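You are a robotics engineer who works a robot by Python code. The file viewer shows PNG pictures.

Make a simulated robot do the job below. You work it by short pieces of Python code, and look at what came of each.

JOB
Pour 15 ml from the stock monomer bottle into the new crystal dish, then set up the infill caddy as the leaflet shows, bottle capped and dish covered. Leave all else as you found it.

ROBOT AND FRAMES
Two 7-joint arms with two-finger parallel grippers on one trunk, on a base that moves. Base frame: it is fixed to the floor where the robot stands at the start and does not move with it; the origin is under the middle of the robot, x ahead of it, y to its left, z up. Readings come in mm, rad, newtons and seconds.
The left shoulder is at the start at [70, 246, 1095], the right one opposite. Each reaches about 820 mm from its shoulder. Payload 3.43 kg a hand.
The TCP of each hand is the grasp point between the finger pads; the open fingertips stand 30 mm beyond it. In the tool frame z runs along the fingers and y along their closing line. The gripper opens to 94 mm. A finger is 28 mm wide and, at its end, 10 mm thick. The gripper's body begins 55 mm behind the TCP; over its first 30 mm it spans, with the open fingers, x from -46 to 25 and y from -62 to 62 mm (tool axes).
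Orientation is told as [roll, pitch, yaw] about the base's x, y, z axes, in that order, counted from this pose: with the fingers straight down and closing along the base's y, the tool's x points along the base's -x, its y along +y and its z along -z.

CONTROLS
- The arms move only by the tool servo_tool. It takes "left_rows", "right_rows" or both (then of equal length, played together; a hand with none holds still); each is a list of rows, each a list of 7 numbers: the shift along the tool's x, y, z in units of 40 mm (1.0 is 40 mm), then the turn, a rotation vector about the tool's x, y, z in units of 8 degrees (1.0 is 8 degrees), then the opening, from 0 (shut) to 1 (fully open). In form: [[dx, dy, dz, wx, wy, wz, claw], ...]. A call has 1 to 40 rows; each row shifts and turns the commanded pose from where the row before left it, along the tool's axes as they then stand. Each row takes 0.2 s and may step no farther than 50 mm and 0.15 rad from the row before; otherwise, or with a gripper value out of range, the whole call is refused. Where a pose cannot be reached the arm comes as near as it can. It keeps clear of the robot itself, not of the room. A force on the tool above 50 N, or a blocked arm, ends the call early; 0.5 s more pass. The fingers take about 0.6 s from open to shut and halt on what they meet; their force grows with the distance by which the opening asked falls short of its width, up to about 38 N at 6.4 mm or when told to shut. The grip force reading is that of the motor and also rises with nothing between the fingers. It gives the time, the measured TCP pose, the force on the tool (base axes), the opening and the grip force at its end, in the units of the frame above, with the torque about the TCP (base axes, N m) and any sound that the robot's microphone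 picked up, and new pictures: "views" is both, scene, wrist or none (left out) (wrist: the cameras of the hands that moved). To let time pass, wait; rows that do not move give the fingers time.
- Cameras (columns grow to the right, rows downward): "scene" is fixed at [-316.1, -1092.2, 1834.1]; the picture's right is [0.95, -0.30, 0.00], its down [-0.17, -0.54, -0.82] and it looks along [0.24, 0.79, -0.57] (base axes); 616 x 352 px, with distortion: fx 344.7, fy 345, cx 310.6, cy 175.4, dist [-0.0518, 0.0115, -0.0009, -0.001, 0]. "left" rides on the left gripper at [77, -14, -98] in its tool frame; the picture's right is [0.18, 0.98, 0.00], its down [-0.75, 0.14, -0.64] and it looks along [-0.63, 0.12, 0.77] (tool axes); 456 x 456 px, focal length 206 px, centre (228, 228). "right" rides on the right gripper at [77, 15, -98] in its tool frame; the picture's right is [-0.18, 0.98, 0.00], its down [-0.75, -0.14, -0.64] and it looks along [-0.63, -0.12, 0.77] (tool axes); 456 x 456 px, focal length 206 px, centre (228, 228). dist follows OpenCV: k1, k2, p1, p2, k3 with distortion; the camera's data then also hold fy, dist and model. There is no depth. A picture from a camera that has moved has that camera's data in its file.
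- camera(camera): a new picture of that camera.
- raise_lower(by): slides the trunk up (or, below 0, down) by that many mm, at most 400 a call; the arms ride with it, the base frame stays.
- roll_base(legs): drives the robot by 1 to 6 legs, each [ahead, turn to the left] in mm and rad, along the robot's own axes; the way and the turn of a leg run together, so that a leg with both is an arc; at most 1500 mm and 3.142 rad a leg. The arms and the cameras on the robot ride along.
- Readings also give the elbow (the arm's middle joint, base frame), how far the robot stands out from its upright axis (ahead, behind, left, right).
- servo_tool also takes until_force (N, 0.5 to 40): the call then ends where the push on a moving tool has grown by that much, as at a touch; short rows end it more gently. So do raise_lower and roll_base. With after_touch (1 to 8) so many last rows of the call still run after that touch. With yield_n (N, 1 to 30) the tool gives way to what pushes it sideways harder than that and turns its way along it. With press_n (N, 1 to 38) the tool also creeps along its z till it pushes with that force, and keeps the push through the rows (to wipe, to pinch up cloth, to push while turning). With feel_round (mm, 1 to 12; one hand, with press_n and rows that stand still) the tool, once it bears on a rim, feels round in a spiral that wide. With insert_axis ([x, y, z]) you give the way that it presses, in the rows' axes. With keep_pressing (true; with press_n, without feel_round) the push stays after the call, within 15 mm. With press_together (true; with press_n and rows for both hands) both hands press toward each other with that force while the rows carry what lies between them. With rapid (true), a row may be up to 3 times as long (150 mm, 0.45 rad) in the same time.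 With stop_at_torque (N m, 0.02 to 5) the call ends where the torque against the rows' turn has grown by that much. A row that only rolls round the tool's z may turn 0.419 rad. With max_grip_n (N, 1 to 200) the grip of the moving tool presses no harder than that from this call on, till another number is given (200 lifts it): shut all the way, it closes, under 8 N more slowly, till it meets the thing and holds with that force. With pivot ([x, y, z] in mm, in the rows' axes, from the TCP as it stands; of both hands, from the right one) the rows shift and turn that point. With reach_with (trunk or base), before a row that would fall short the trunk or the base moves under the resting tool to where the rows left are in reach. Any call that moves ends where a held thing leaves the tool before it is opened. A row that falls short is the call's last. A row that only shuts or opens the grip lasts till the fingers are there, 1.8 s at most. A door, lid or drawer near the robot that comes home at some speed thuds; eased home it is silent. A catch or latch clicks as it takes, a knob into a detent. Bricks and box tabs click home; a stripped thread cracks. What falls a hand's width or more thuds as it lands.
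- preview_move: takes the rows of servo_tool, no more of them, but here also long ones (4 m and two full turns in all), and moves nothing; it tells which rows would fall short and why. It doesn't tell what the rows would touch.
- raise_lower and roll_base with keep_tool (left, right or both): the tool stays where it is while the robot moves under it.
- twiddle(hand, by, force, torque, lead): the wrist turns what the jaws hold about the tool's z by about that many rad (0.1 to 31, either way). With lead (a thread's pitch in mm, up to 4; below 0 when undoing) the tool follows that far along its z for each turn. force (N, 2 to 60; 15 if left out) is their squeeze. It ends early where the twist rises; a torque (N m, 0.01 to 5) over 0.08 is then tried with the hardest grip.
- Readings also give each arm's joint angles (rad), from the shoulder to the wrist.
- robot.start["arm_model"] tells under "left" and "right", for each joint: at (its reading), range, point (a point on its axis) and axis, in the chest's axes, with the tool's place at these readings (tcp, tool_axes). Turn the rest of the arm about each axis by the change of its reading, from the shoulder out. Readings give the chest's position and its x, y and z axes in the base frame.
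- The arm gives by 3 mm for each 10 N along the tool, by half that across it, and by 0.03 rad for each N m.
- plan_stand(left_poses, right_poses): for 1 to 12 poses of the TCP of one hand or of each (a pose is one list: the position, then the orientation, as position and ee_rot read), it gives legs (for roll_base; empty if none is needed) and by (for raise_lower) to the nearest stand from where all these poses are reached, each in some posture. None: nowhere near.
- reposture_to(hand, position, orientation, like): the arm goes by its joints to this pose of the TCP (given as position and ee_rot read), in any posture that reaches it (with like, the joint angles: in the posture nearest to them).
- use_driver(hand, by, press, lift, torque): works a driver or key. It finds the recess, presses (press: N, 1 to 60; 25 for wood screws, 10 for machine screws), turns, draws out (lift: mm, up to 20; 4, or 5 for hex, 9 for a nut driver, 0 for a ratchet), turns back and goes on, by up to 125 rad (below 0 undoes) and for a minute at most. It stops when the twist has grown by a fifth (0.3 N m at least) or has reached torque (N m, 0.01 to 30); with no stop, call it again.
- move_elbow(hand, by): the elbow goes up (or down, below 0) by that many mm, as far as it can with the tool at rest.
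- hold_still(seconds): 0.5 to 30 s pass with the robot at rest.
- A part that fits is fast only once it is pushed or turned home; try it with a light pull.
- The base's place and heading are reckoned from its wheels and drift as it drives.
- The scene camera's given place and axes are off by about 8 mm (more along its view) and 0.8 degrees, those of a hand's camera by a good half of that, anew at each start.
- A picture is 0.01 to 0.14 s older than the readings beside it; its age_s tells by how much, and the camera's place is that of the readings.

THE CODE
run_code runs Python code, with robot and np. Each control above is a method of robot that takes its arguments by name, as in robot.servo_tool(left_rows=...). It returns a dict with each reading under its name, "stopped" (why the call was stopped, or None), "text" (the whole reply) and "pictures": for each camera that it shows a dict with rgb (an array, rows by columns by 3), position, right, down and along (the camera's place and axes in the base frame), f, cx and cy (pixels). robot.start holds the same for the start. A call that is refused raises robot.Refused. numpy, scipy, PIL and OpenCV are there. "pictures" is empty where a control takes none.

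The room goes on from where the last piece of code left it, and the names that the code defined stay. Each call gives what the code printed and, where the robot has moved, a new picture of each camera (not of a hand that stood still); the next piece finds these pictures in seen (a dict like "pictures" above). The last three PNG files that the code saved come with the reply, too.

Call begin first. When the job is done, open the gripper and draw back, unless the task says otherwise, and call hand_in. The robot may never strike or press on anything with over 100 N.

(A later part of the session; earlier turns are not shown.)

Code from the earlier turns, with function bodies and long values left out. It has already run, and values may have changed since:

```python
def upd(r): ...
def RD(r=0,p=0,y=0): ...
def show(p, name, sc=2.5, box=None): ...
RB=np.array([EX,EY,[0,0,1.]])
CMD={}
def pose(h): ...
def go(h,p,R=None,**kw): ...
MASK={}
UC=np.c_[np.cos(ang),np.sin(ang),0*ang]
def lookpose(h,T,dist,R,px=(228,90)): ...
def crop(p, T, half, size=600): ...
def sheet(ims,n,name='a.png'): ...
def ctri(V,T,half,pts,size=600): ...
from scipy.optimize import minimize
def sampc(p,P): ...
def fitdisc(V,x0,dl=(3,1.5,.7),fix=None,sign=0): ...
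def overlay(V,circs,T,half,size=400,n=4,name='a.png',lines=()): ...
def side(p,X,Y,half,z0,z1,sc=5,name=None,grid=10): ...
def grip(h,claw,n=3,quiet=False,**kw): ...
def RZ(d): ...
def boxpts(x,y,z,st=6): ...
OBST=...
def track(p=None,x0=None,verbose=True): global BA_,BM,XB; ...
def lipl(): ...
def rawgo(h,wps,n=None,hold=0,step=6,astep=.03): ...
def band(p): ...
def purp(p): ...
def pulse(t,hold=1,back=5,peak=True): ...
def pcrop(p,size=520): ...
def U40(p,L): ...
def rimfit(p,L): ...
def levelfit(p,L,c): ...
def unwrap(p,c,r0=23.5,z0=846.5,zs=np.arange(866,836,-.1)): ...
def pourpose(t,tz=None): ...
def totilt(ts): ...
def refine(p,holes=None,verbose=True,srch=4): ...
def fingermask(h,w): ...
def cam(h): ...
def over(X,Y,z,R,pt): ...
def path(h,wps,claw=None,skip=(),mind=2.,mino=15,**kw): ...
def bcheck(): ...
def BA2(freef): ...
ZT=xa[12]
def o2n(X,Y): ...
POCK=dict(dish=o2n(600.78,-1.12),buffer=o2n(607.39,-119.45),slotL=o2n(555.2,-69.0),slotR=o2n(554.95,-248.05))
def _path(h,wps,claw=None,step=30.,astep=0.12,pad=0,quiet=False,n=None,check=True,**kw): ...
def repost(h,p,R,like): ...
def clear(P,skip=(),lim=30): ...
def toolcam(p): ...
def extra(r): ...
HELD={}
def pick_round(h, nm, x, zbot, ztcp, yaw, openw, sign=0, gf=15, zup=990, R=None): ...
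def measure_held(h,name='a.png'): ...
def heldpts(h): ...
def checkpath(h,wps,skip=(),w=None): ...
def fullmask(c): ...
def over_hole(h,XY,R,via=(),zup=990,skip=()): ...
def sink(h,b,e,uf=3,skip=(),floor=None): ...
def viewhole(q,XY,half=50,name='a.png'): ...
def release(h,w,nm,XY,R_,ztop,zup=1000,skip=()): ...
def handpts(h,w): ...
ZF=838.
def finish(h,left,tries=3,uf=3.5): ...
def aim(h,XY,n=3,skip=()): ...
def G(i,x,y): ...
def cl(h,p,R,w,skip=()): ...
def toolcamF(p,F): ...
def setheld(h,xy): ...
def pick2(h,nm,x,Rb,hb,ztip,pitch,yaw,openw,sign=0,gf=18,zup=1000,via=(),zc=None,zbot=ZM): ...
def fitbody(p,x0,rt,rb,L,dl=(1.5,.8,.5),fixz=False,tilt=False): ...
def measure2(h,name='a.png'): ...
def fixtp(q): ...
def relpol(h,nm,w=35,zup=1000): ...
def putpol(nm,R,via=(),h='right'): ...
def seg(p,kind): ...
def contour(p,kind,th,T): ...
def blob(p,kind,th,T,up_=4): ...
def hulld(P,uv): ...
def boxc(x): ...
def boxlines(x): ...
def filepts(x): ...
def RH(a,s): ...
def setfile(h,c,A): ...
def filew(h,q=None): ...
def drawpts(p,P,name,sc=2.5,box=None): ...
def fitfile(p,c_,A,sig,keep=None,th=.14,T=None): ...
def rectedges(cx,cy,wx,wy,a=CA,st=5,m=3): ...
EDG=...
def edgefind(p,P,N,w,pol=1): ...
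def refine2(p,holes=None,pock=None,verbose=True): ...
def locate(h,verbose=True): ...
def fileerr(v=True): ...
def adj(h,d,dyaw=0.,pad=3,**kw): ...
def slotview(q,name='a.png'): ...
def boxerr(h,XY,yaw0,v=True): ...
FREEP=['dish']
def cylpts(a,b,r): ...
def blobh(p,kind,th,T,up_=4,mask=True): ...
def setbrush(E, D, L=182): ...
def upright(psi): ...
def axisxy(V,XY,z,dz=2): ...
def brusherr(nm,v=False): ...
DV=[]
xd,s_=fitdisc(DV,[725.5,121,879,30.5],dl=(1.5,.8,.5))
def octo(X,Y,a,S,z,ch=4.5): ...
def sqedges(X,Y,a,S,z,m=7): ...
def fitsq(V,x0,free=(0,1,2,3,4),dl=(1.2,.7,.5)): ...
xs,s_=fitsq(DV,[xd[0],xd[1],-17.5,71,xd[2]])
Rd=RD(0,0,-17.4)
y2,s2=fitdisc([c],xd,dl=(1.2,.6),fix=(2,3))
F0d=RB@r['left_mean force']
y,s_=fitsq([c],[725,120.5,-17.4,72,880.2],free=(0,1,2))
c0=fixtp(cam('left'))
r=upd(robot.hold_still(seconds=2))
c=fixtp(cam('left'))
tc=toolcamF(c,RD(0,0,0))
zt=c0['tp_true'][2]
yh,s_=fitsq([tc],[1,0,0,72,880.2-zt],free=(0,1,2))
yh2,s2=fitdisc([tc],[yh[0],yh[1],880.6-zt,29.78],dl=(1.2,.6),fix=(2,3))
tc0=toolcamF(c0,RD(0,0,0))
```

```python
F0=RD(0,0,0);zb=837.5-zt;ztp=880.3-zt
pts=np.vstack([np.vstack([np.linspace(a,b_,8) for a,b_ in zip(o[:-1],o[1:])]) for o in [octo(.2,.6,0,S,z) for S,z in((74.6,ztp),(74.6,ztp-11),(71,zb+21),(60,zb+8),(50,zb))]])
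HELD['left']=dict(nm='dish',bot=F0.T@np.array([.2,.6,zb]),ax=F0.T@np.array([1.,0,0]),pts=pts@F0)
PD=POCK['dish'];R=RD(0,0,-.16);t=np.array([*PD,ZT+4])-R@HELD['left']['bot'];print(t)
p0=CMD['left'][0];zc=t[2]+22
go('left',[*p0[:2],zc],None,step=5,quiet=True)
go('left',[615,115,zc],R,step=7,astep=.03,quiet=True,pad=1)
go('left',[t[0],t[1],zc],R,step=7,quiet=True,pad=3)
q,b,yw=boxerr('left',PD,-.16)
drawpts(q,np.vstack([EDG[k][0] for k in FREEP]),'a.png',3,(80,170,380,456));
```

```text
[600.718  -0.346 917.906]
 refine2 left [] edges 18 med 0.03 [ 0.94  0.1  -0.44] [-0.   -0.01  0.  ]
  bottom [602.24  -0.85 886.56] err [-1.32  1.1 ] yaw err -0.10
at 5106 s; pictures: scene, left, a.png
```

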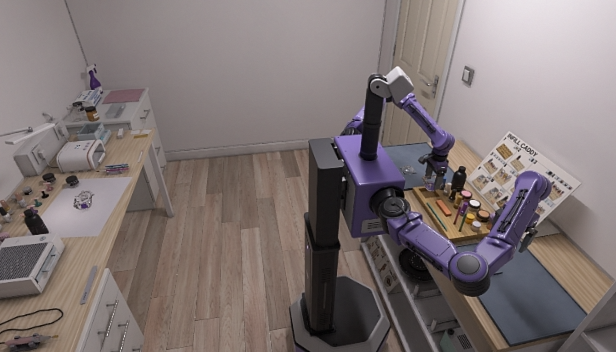

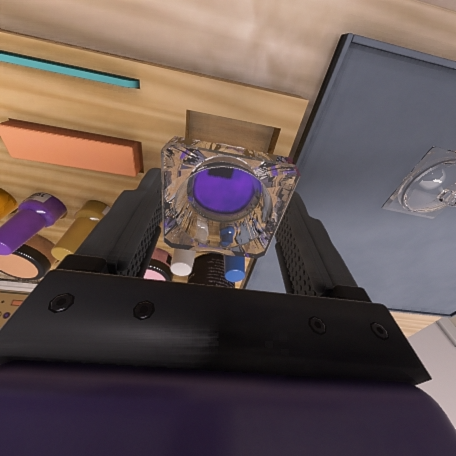

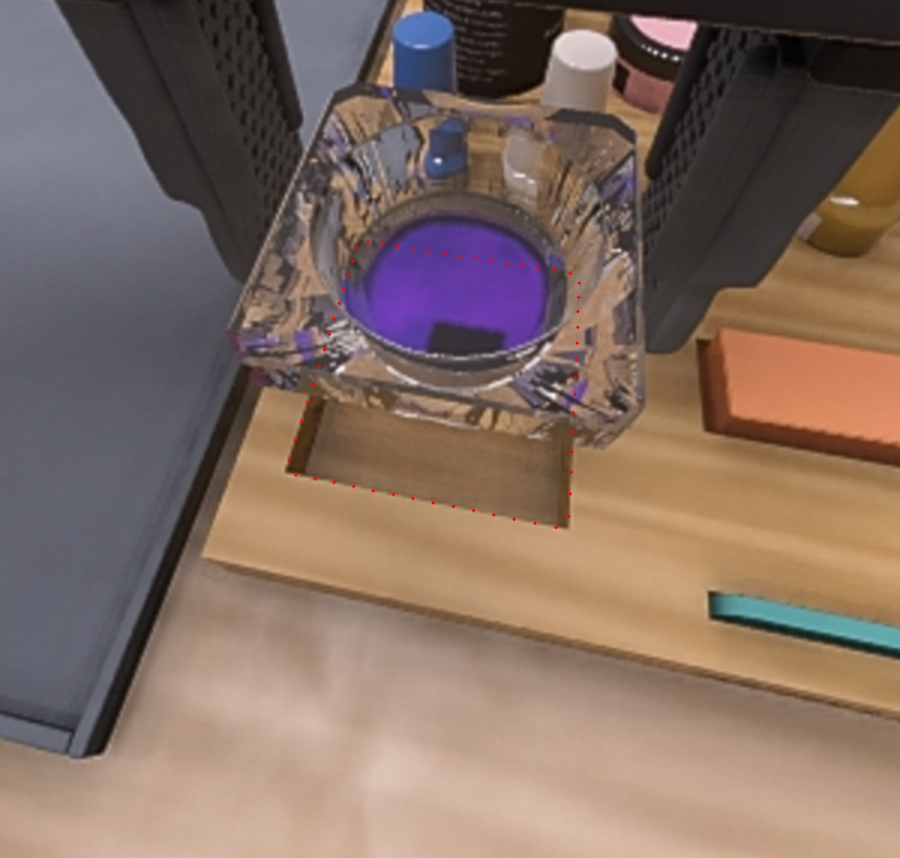

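```python
adj('left',[*((PD-b[:2])*.8),ZT+3-b[2]],-yw*.5,step=4)
for i in range(3):
    q,b,yw=boxerr('left',PD,-.16);e=PD-b[:2]
    if np.linalg.norm(e)<.5 or i==2: break
    adj('left',[*(e*.7),0],-yw*.5)
drawpts(q,np.vstack([EDG[k][0] for k in FREEP]),'b.png',3,(80,170,380,456))
r=upd(robot.hold_still(seconds=1));print(RB@r['left_mean force'])
z0=pose('left')[0][2]
adj('left',[*(e*.6),ZF-b[2]-1.5],pad=0,step=1,until_force=3)
r=upd(robot.hold_still(seconds=1.5));print('sank',z0-pose('left')[0][2],'of',b[2]-ZF,RB@r['left_mean force'],RB@r['left_moment'])
c=fixtp(cam('left'));print(c['tp_true']+c['tR_true']@HELD['left']['bot']);show(c,'a.png',3,(80,170,380,456))
```

```text
refine2 left [] edges 16 med 0.01 [1.31 0.49 0.39] [ 0. -0.  0.]
  bottom [600.92  -0.01 862.17] err [0.   0.26] yaw err -0.11
[ 0.002 -0.02  -2.53 ]
t=5114.4 left p=[600.4  -0.9 892.4] rpy=[-0.1 -0.1 -0.2] F=[-0.1  0.3 -2. ] M=[-0.04 -0.03 -0.01] w=73.6 g=22.4 el=[ 463.  259. 1243.] STOP: stopped in row 26 (left hand): the force on the tool changed by as much as was asked; the commanded pose now lies on the row's line, as far along as the tool got
sank 26.0 of 24.167345893140578 [-0.089  0.231 -2.09 ] [-0.019 -0.012  0.   ]
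[599.175  -0.562 839.16 ]
at 5116 s; pictures: scene, left, b.png, a.png
```

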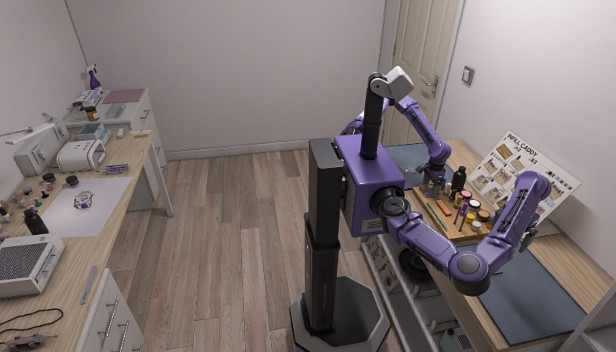

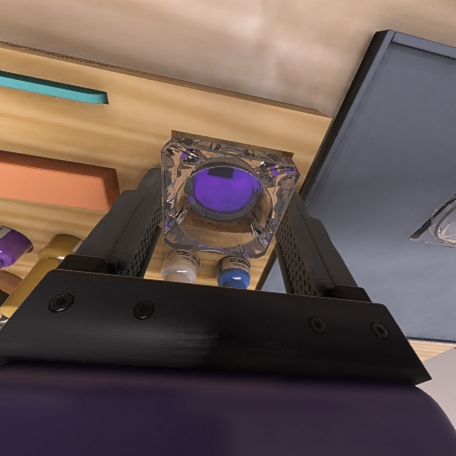

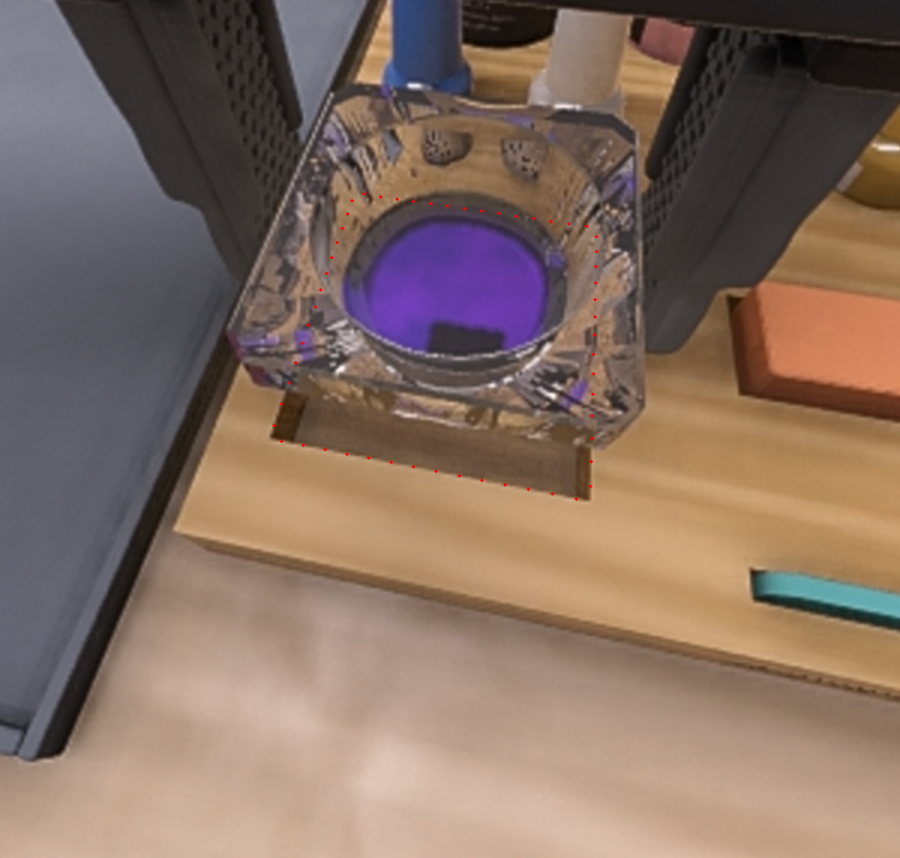

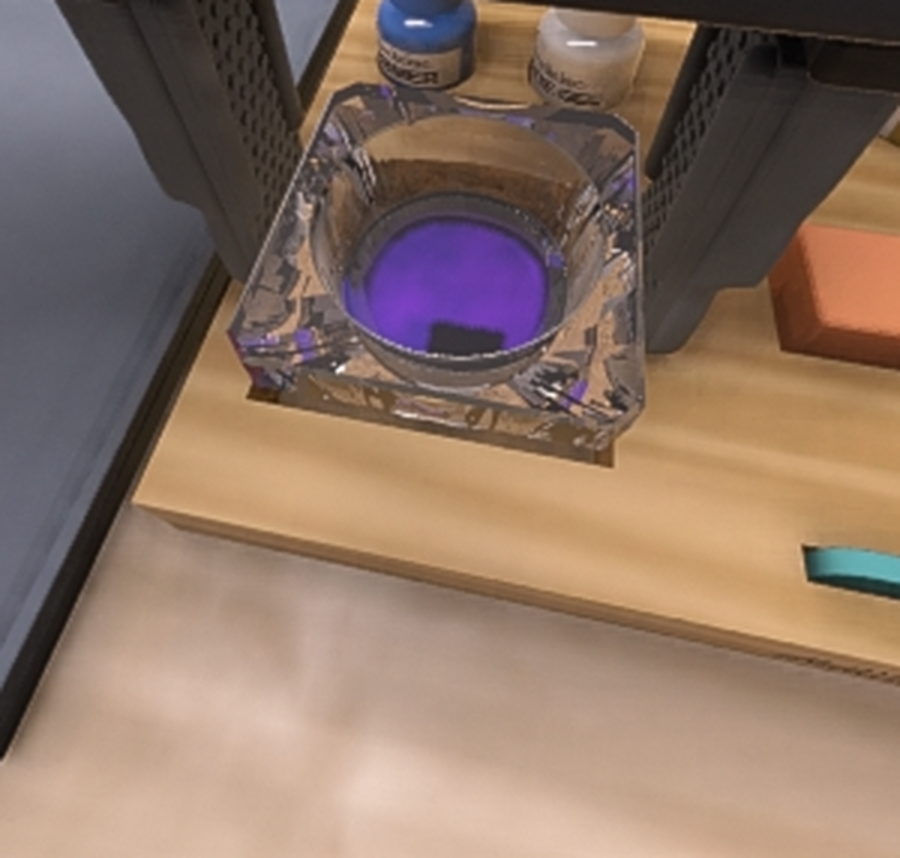

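```python
for i in range(4):
    adj('left',[0,0,-.7],pad=2,step=.7);r=upd(robot.hold_still(seconds=1));F=RB@r['left_mean force'];print(pose('left')[0],F)
    if F[2]>-.3: break
assert F[2]>-.3
grip('left',84/94,6);HELD.pop('left')
adj('left',[0,0,30],pad=3,step=5)
q=locate('left');yd,s_=fitsq([q],[*PD,-.16,72,880.7],free=(0,1,2));MASK['left']=fingermask('left',84);q.pop('fl',None);yd2,s2=fitdisc([q],[*PD,881,29.78],dl=(1.2,.6),fix=(2,3));print(yd,s_,yd2,s2)
overlay([q],[yd2],[*PD,870],60,800,1,'a.png',[octo(*yd)])
OBST['dish']=(*PD,47,881)
```

```text
[598.744   0.976 891.9  ] [-0.435  0.178 -0.19 ]
t=5119.4 left p=[598.6  -0.5 892.2] rpy=[-0.1 -0.1 -0.2] F=[ 0.   0.  -0.7] M=[-0.    0.02 -0.02] w=83.6 g=0.0 el=[ 460.  260. 1246.] 
 refine2 left [] edges 39 med 0.14 [ 0.64  0.31 -0.35] [ 0.01 -0.01 -0.05]
[600.71  -0.41  -0.23  72.   880.7 ] 6.67 [600.08  -0.61 881.    29.78] 7.12
at 5121 s; pictures: scene, left, a.png
```

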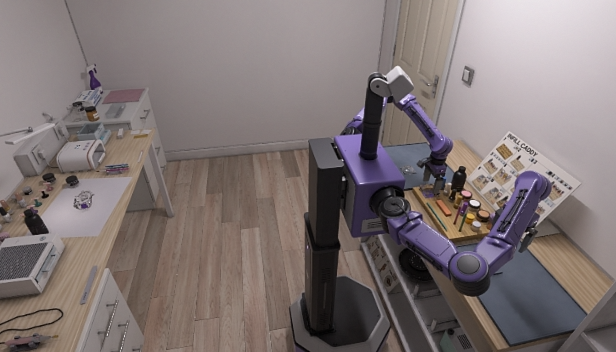

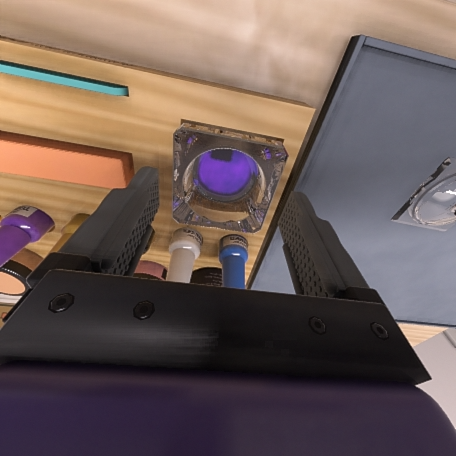

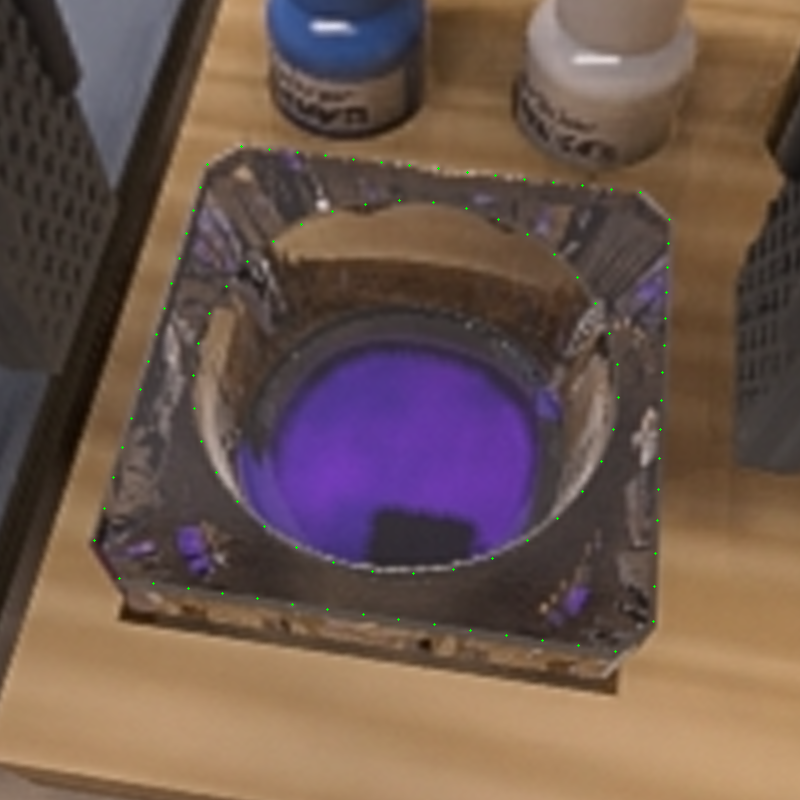

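```python
DC=np.array([600.4,-.5])
LV=[]
for T,R,dist,px in [((591,210,850),RD(0,10,0),190,(228,75)),((591,210,850),RD(0,-30,-30),185,(228,100)),((591,210,850),RD(0,-25,-90),170,(228,120)),((591,210,850),RD(0,-50,-90),160,(228,110))]:
    p,cp=lookpose('left',T,dist,R,px);print(p.round(0),cp.round(0),cl('left',p,R,94))
    p0=CMD['left'][0];zs=max(p0[2],p[2],980)
    try:
        path('left',[([*p0[:2],zs],None),([*p[:2],zs],R),(p,R)],claw=1,pad=3,quiet=True);LV.append(fixtp(cam('left')))
    except RuntimeError as e: print(e)
sheet([crop(p,[591,210,852],55,650) for p in LV],2,'a.png')
```

```text
[669. 218. 938.] [ 614.  207. 1039.] {}
[588. 217. 955.] [490. 262. 996.] {}
[594. 209. 935.] [584. 312. 986.] {}
[596. 233. 928.] [585. 348. 930.] {}
at 5133 s; pictures: scene, left, a.png
```

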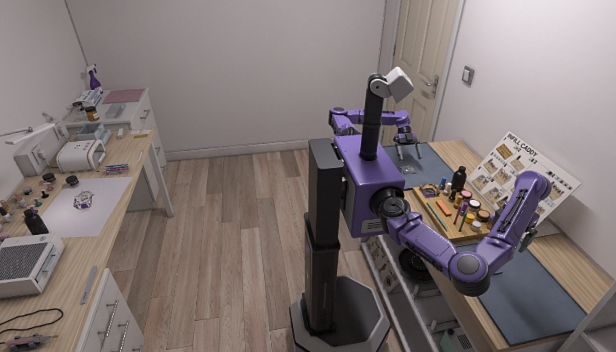

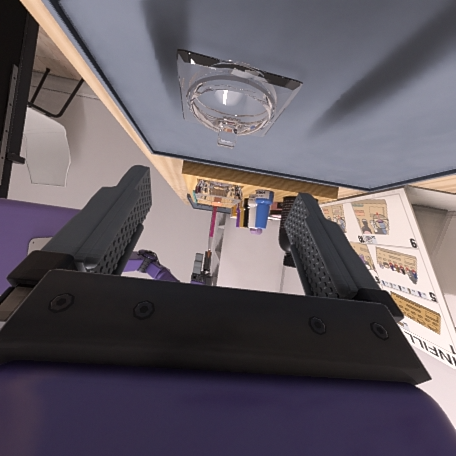

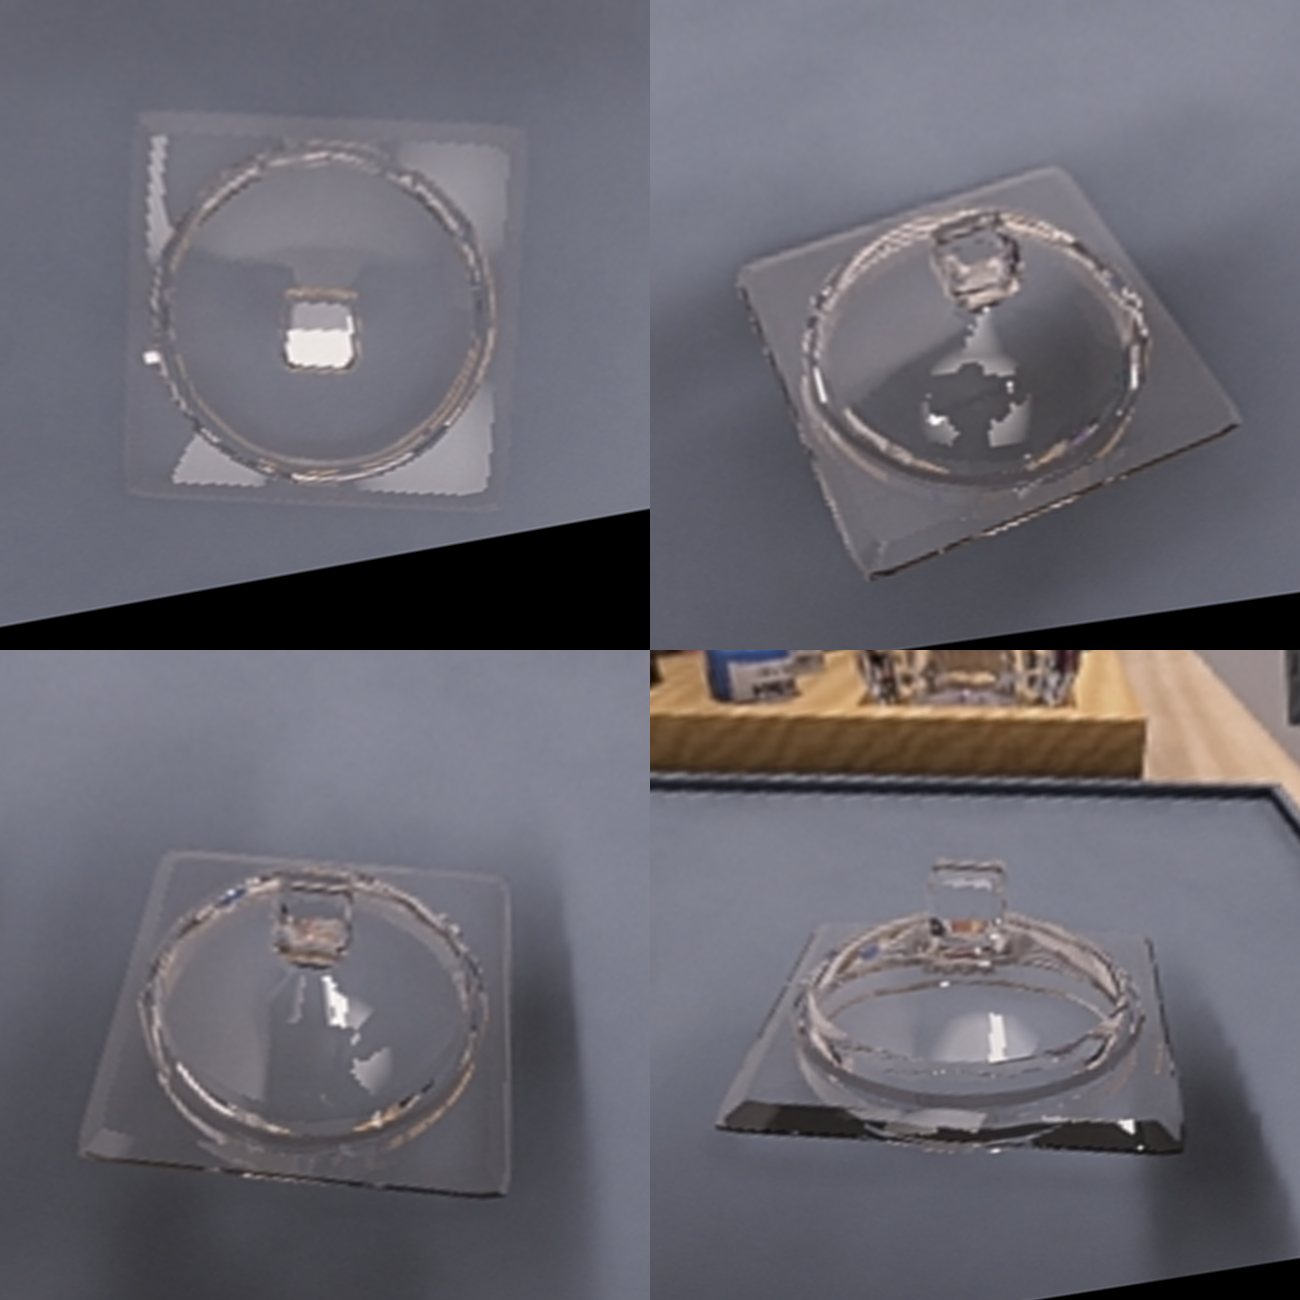

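```python
T=[591,210,852]
Cn={'pp':[(0,138,112),(1,87,272),(2,78,506),(3,65,480)],'pm':[(0,527,128),(1,407,167),(2,165,203)],'mm':[(0,500,510),(1,591,427),(2,508,228)],'mp':[(0,126,495),(1,222,580),(2,507,547),(3,535,503)]}
for k,v_ in Cn.items(): print(k,ctri(LV,T,55,v_,650))
sheet([crop(p,[591,210,866],16,500) for p in LV],4,'a.png')
side(LV[3],591,210,45,825,885,14,'b.png',5);
```

```text
pp (array([627.562, 241.914, 843.563]), array([0.703, 1.051, 0.404, 0.45 ]))
pm (array([624.657, 174.949, 844.11 ]), array([0.383, 0.509, 0.472]))
mm (array([557.167, 178.389, 844.912]), array([0.452, 0.496, 0.506]))
mp (array([560.135, 244.704, 843.98 ]), array([1.392, 1.549, 0.719, 0.511]))
at 5133 s; pictures: a.png, b.png
```

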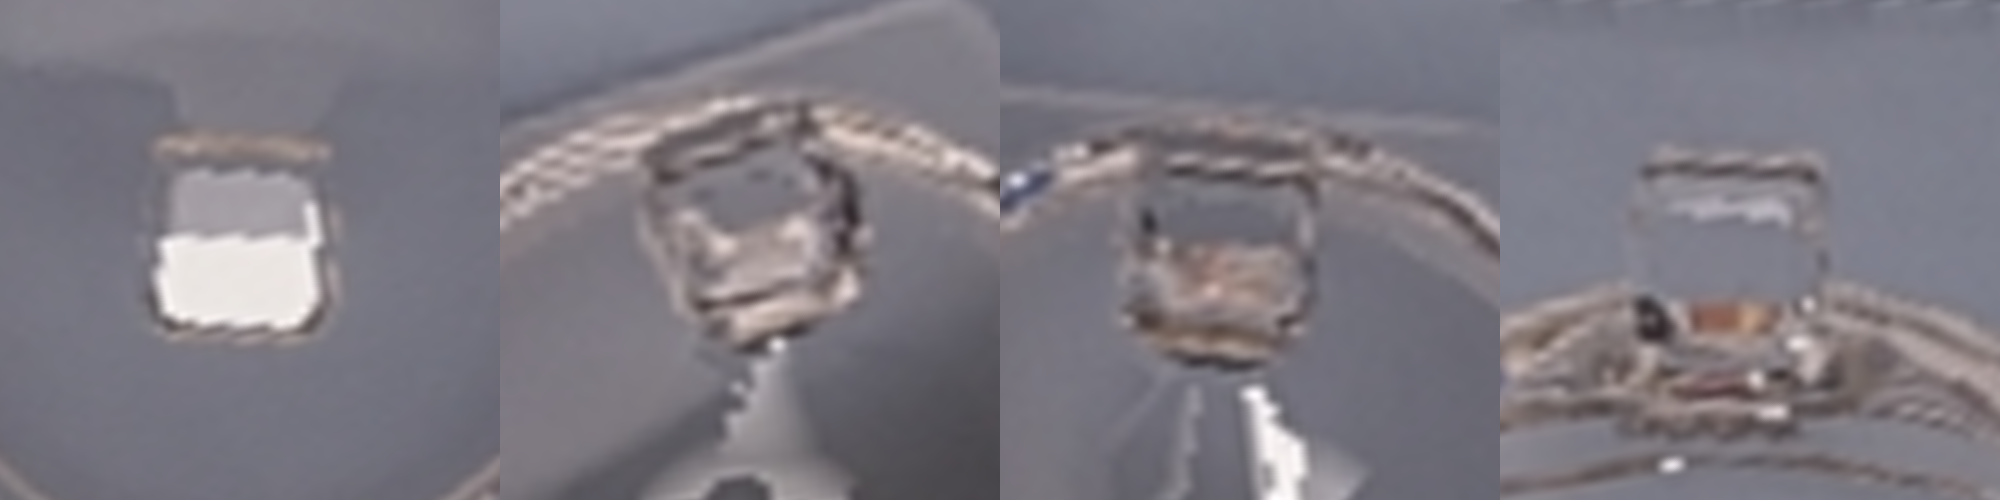

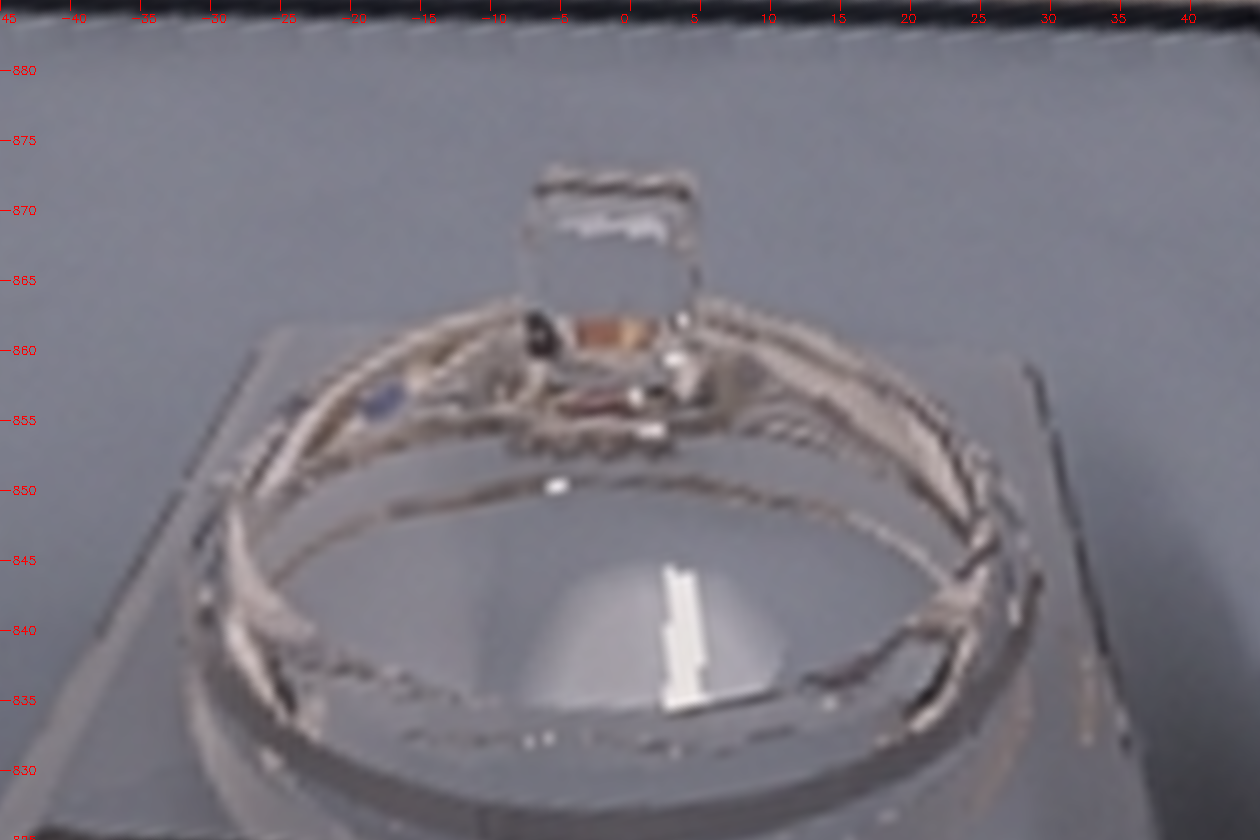

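```python
OBST['lid']=(592.4,210,48,852);OBST['knob']=(592.4,210,9,871)
Rl=RD(0,0,-2.5)
p0=CMD['left'][0]
path('left',[([p0[0],p0[1],990],None),([592.4,210,990],Rl),([592.4,210,915],None)],claw=30/94,pad=3,quiet=True)
c=fixtp(cam('left'));print(c['tp_true'])
def sq(X,Y,a,S,z): return octo(X,Y,a,S,z,0.01)
overlay([c],[],[592.4,210,852],50,900,1,'a.png',[sq(592.4,210,-2.5,67.4,844),sq(592.4,210,-2.5,12,870),sq(592.4,210,-2.5,12,860)])
```

```text
[591.759 208.343 915.78 ]
at 5138 s; pictures: scene, left, a.png
```

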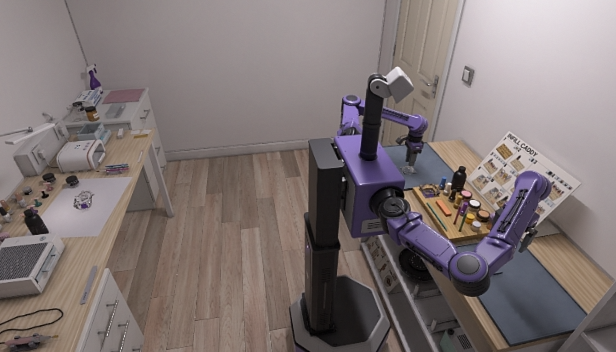

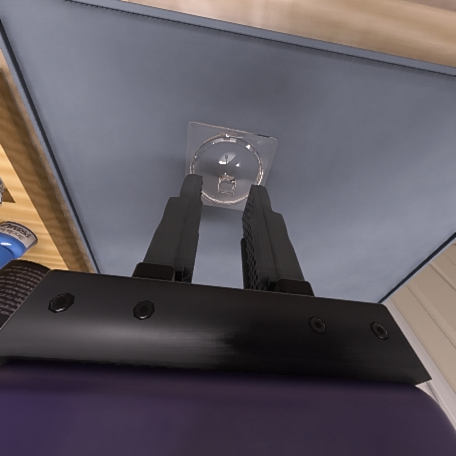

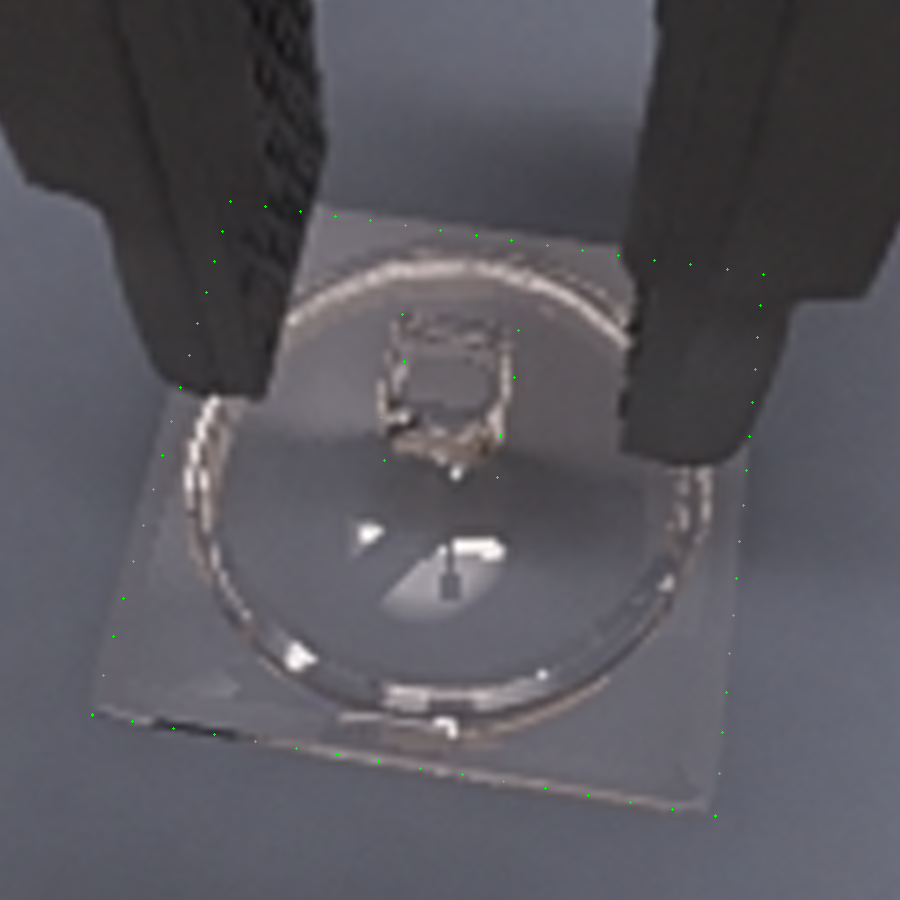

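```python
d=np.array([592.5,210.0,890.8])-c['tp_true']
r=go('left',CMD['left'][0]*.5+c['tp_true']*.5+d,Rl,step=2.5,until_force=3,pad=2,skip=('lid','knob'))
print(fixtp(cam('left'))['tp_true'])
r=grip('left',0,7,max_grip_n=15)
c0=fixtp(cam('left'));OBST.pop('lid');OBST.pop('knob')
go('left',CMD['left'][0]+[0,0,12],None,step=3,pad=3)
r=upd(robot.hold_still(seconds=1.5));print(RB@r['left_mean force'],c0['tp_true'])
c=fixtp(cam('left'));tc=toolcamF(c,F0);tc0=toolcamF(c0,F0);zt=c0['tp_true'][2]
overlay([tc0,tc],[],[0,0,-42],50,750,2,'a.png',[sq(0,.6,0,67.4,844-zt)])
```

```text
t=5140.2 left p=[591.2 211.3 890.6] rpy=[-0.2  0.4 -2.5] F=[ 0.7  0.6 -0.1] M=[ 0.03 -0.01  0.  ] w=30.0 g=0.0 el=[ 324.  408. 1126.] 
[593.079 211.918 890.214]
t=5142.8 left p=[591.3 211.3 890.5] rpy=[ 0.1  0.2 -2.3] F=[ 0.4 -0.8 -0.6] M=[0.   0.   0.02] w=11.4 g=14.3 el=[ 324.  408. 1126.] 
t=5144.3 left p=[592.4 212.  901.6] rpy=[-0.   0.2 -2.3] F=[-1.3  0.  -1.1] M=[-0.02  0.03 -0.01] w=11.4 g=15.0 el=[ 320.  406. 1127.] 
[ 0.056 -0.044 -0.57 ] [593.252 211.066 890.348]
at 5146 s; pictures: scene, left, a.png
```

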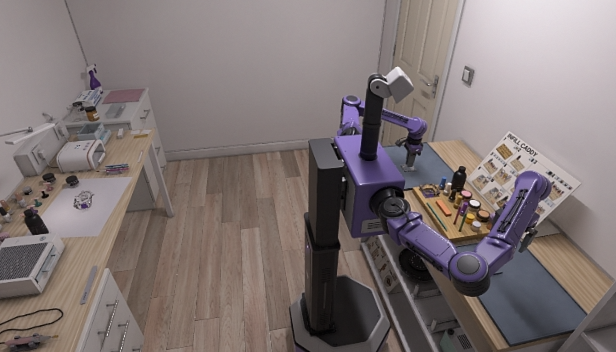

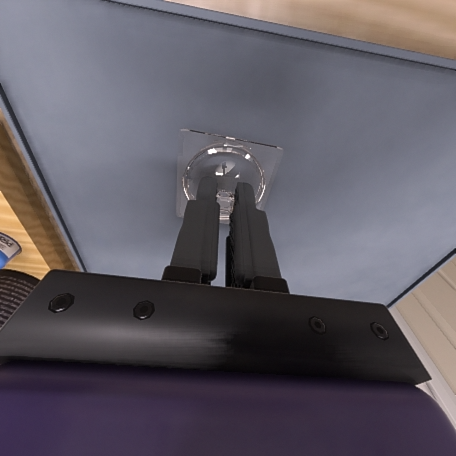

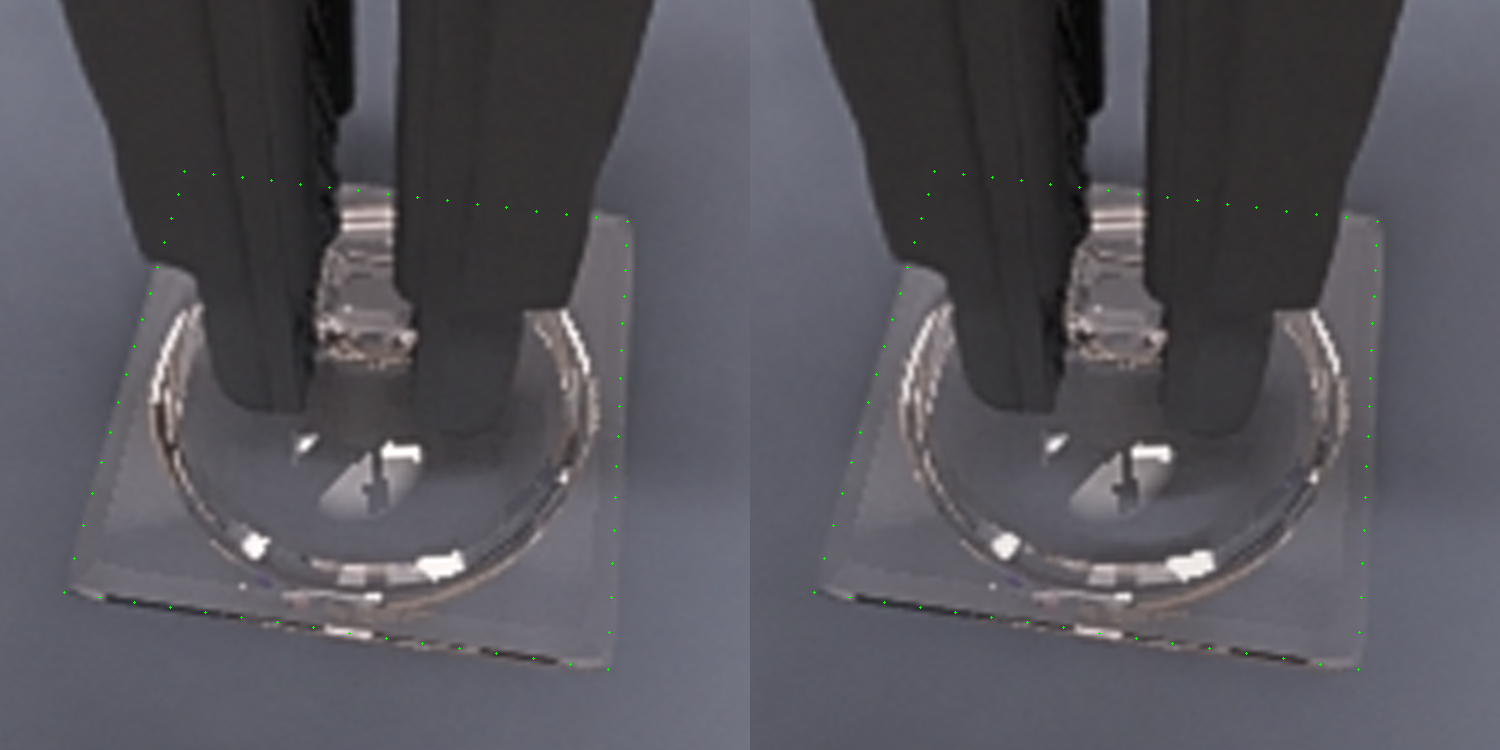

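```python
zb=837.5-zt
pts=np.vstack([np.vstack([np.linspace(a,b_,8) for a,b_ in zip(o[:-1],o[1:])]) for o in [sq(.3,.1,0,67.4,844-zt)]]+[np.array([.3,.1,zb])+UC*29])
HELD['left']=dict(nm='lid',bot=F0.T@np.array([.3,.1,zb]),ax=F0.T@np.array([1.,0,0]),pts=pts@F0)
R=RD(0,0,-.2);t=np.array([*DC,880.9+3.5])-R@HELD['left']['bot'];print(t)
p0=CMD['left'][0]
path('left',[([*p0[:2],t[2]+30],None),([t[0],t[1],t[2]+30],R)],step=14,quiet=True,pad=1)
go('left',t,R,step=5,pad=3,quiet=True,skip=('dish',))
def liderr():
    c=cam('left');keep=OBST.pop('dish');MASK['left']=fullmask(c);OBST['dish']=keep
    q=fixtp(refine2(c));MASK['left']=fingermask('left',c['w']);b=q['tp_true']+q['tR_true']@HELD['left']['bot'];a=q['tR_true']@HELD['left']['ax']
    print('  plug bottom',b.round(2),'err',(DC-b[:2]).round(2),'yaw',np.degrees(np.arctan2(a[1],a[0])).round(2));return q,b
q,b=liderr()
overlay([q],[[*DC,881,29.78]],[*DC,875],55,1000,1,'a.png',[octo(*DC,-.2,72,880.7),sq(*PD,-.16,72.7,ZT)])
```

```text
[600.1    -0.599 937.248]
 refine2 left [] edges 16 med 0.00 [ 0.11  0.23 -0.35] [ 0.   -0.    0.01]
  plug bottom [599.78  -0.11 884.4 ] err [ 0.62 -0.39] yaw -0.42
at 5153 s; pictures: scene, left, a.png
```

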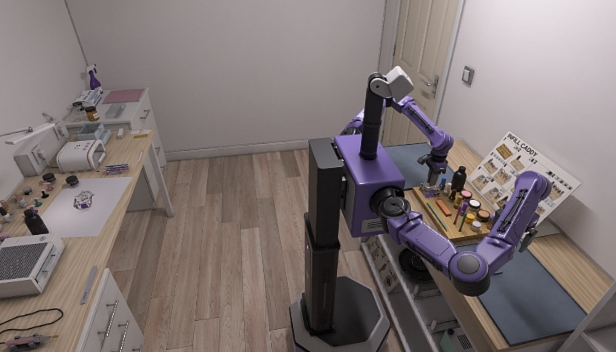

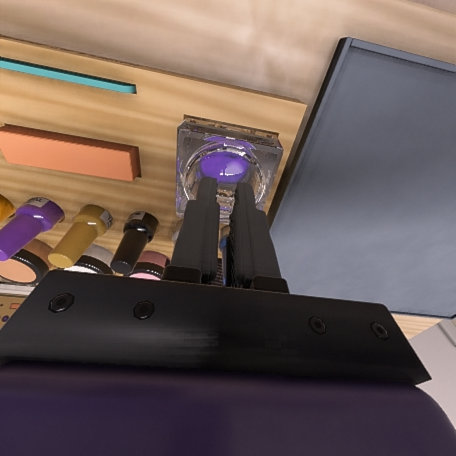

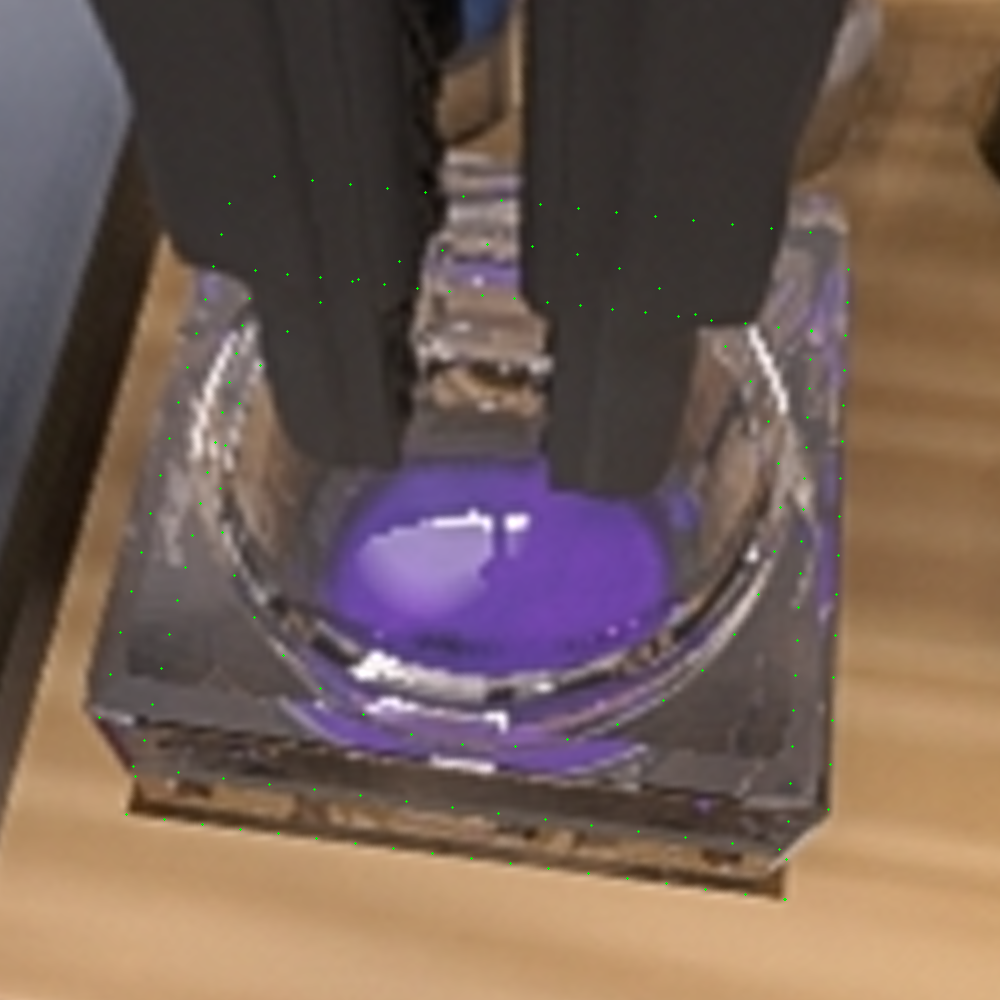

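```python
adj('left',[.5,-.3,-1.5],.15,skip=('dish','held'))
q,b=liderr();e=DC-b[:2]
z0=pose('left')[0][2]
adj('left',[*(e*.6),-(b[2]-880.9)-6.5-2.5],pad=0,step=.8,until_force=2.5,skip=('dish','held'))
r=upd(robot.hold_still(seconds=1.5));print('sank',z0-pose('left')[0][2],RB@r['left_mean force'],RB@r['left_moment'])
q,b=liderr()
overlay([q],[],[*DC,875],55,1000,1,'a.png',[sq(*DC,-.2,67.4,880.9)])
```

```text
refine2 left [] edges 17 med 0.01 [ 1.45  0.03 -0.39] [-0.   -0.01  0.  ]
  plug bottom [601.    -0.29 882.97] err [-0.6  -0.21] yaw 0.13
t=5155.4 left p=[599.9   0.1 932.5] rpy=[-0.1  0.   0.1] F=[ 0.1  0.4 -0.3] M=[ 0.01  0.   -0.04] w=11.4 g=15.1 el=[ 458.  286. 1223.] STOP: stopped in row 7 (left hand): the force on the tool changed by as much as was asked; the commanded pose now lies on the row's line, as far along as the tool got
sank 2.699999999999932 [ 0.153 -0.011  0.38 ] [0.029 0.014 0.02 ]
 refine2 left [] edges 16 med 0.00 [-0.17 -0.38  0.17] [-0.01  0.    0.02]
  plug bottom [600.94  -0.57 878.97] err [-0.54  0.07] yaw 0.1
at 5157 s; pictures: scene, left, a.png
```

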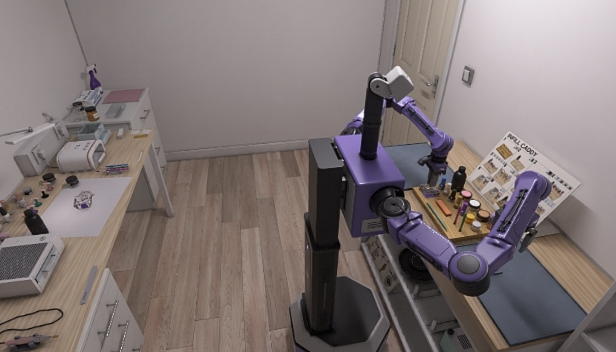

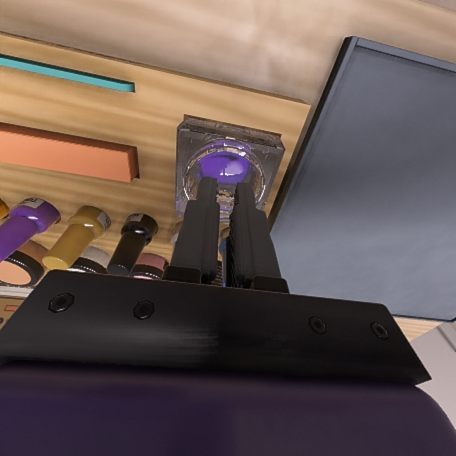

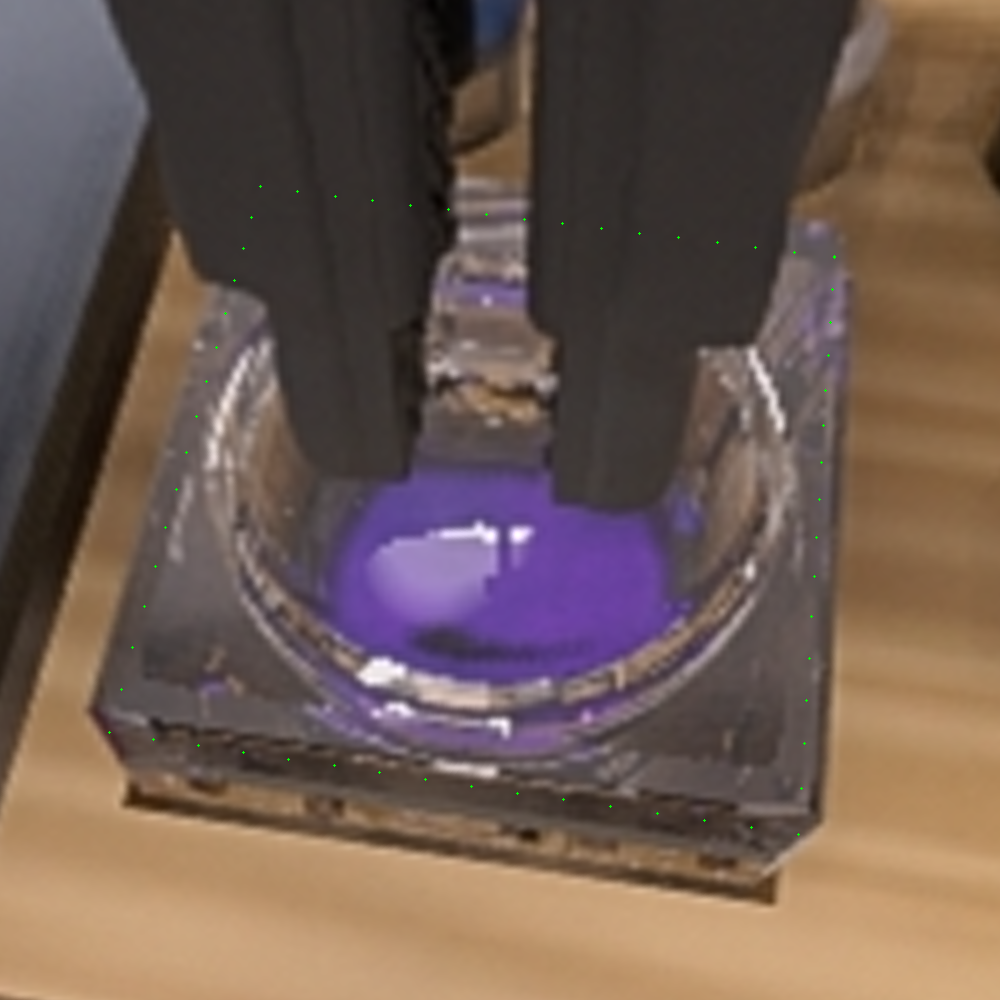

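```python
adj('left',[-.7,0,1.],skip=('dish','held'))
q,b=liderr();e=DC-b[:2]
z0=pose('left')[0][2]
adj('left',[*(e*.8),-(b[2]-880.9)-6.5-2.5],pad=0,step=.8,until_force=3,skip=('dish','held'))
r=upd(robot.hold_still(seconds=1.5));print('sank',z0-pose('left')[0][2],RB@r['left_mean force'],RB@r['left_moment'])
q,b=liderr()
overlay([q],[],[*DC,875],55,1000,1,'a.png',[sq(*DC,-.2,67.4,880.9)])
```

```text
refine2 left [] edges 16 med 0.01 [0.47 0.17 0.07] [ 0. -0.  0.]
  plug bottom [600.01  -0.52 879.99] err [0.39 0.02] yaw 0.08
t=5159.0 left p=[599.7  -0.6 933.2] rpy=[-0.1  0.   0.1] F=[0.  0.  0.5] M=[ 0.01  0.03 -0.01] w=11.4 g=15.3 el=[ 455.  284. 1224.] STOP: stopped in row 4 (left hand): the force on the tool changed by as much as was asked; the commanded pose now lies on the row's line, as far along as the tool got
sank 0.0 [-0.135 -0.047  0.55 ] [-0.014  0.029  0.03 ]
 refine2 left [] edges 16 med 0.01 [-0.03  0.41 -0.24] [ 0.   -0.    0.01]
  plug bottom [600.18  -0.61 879.5 ] err [0.22 0.11] yaw 0.01
at 5160 s; pictures: scene, a.png
```

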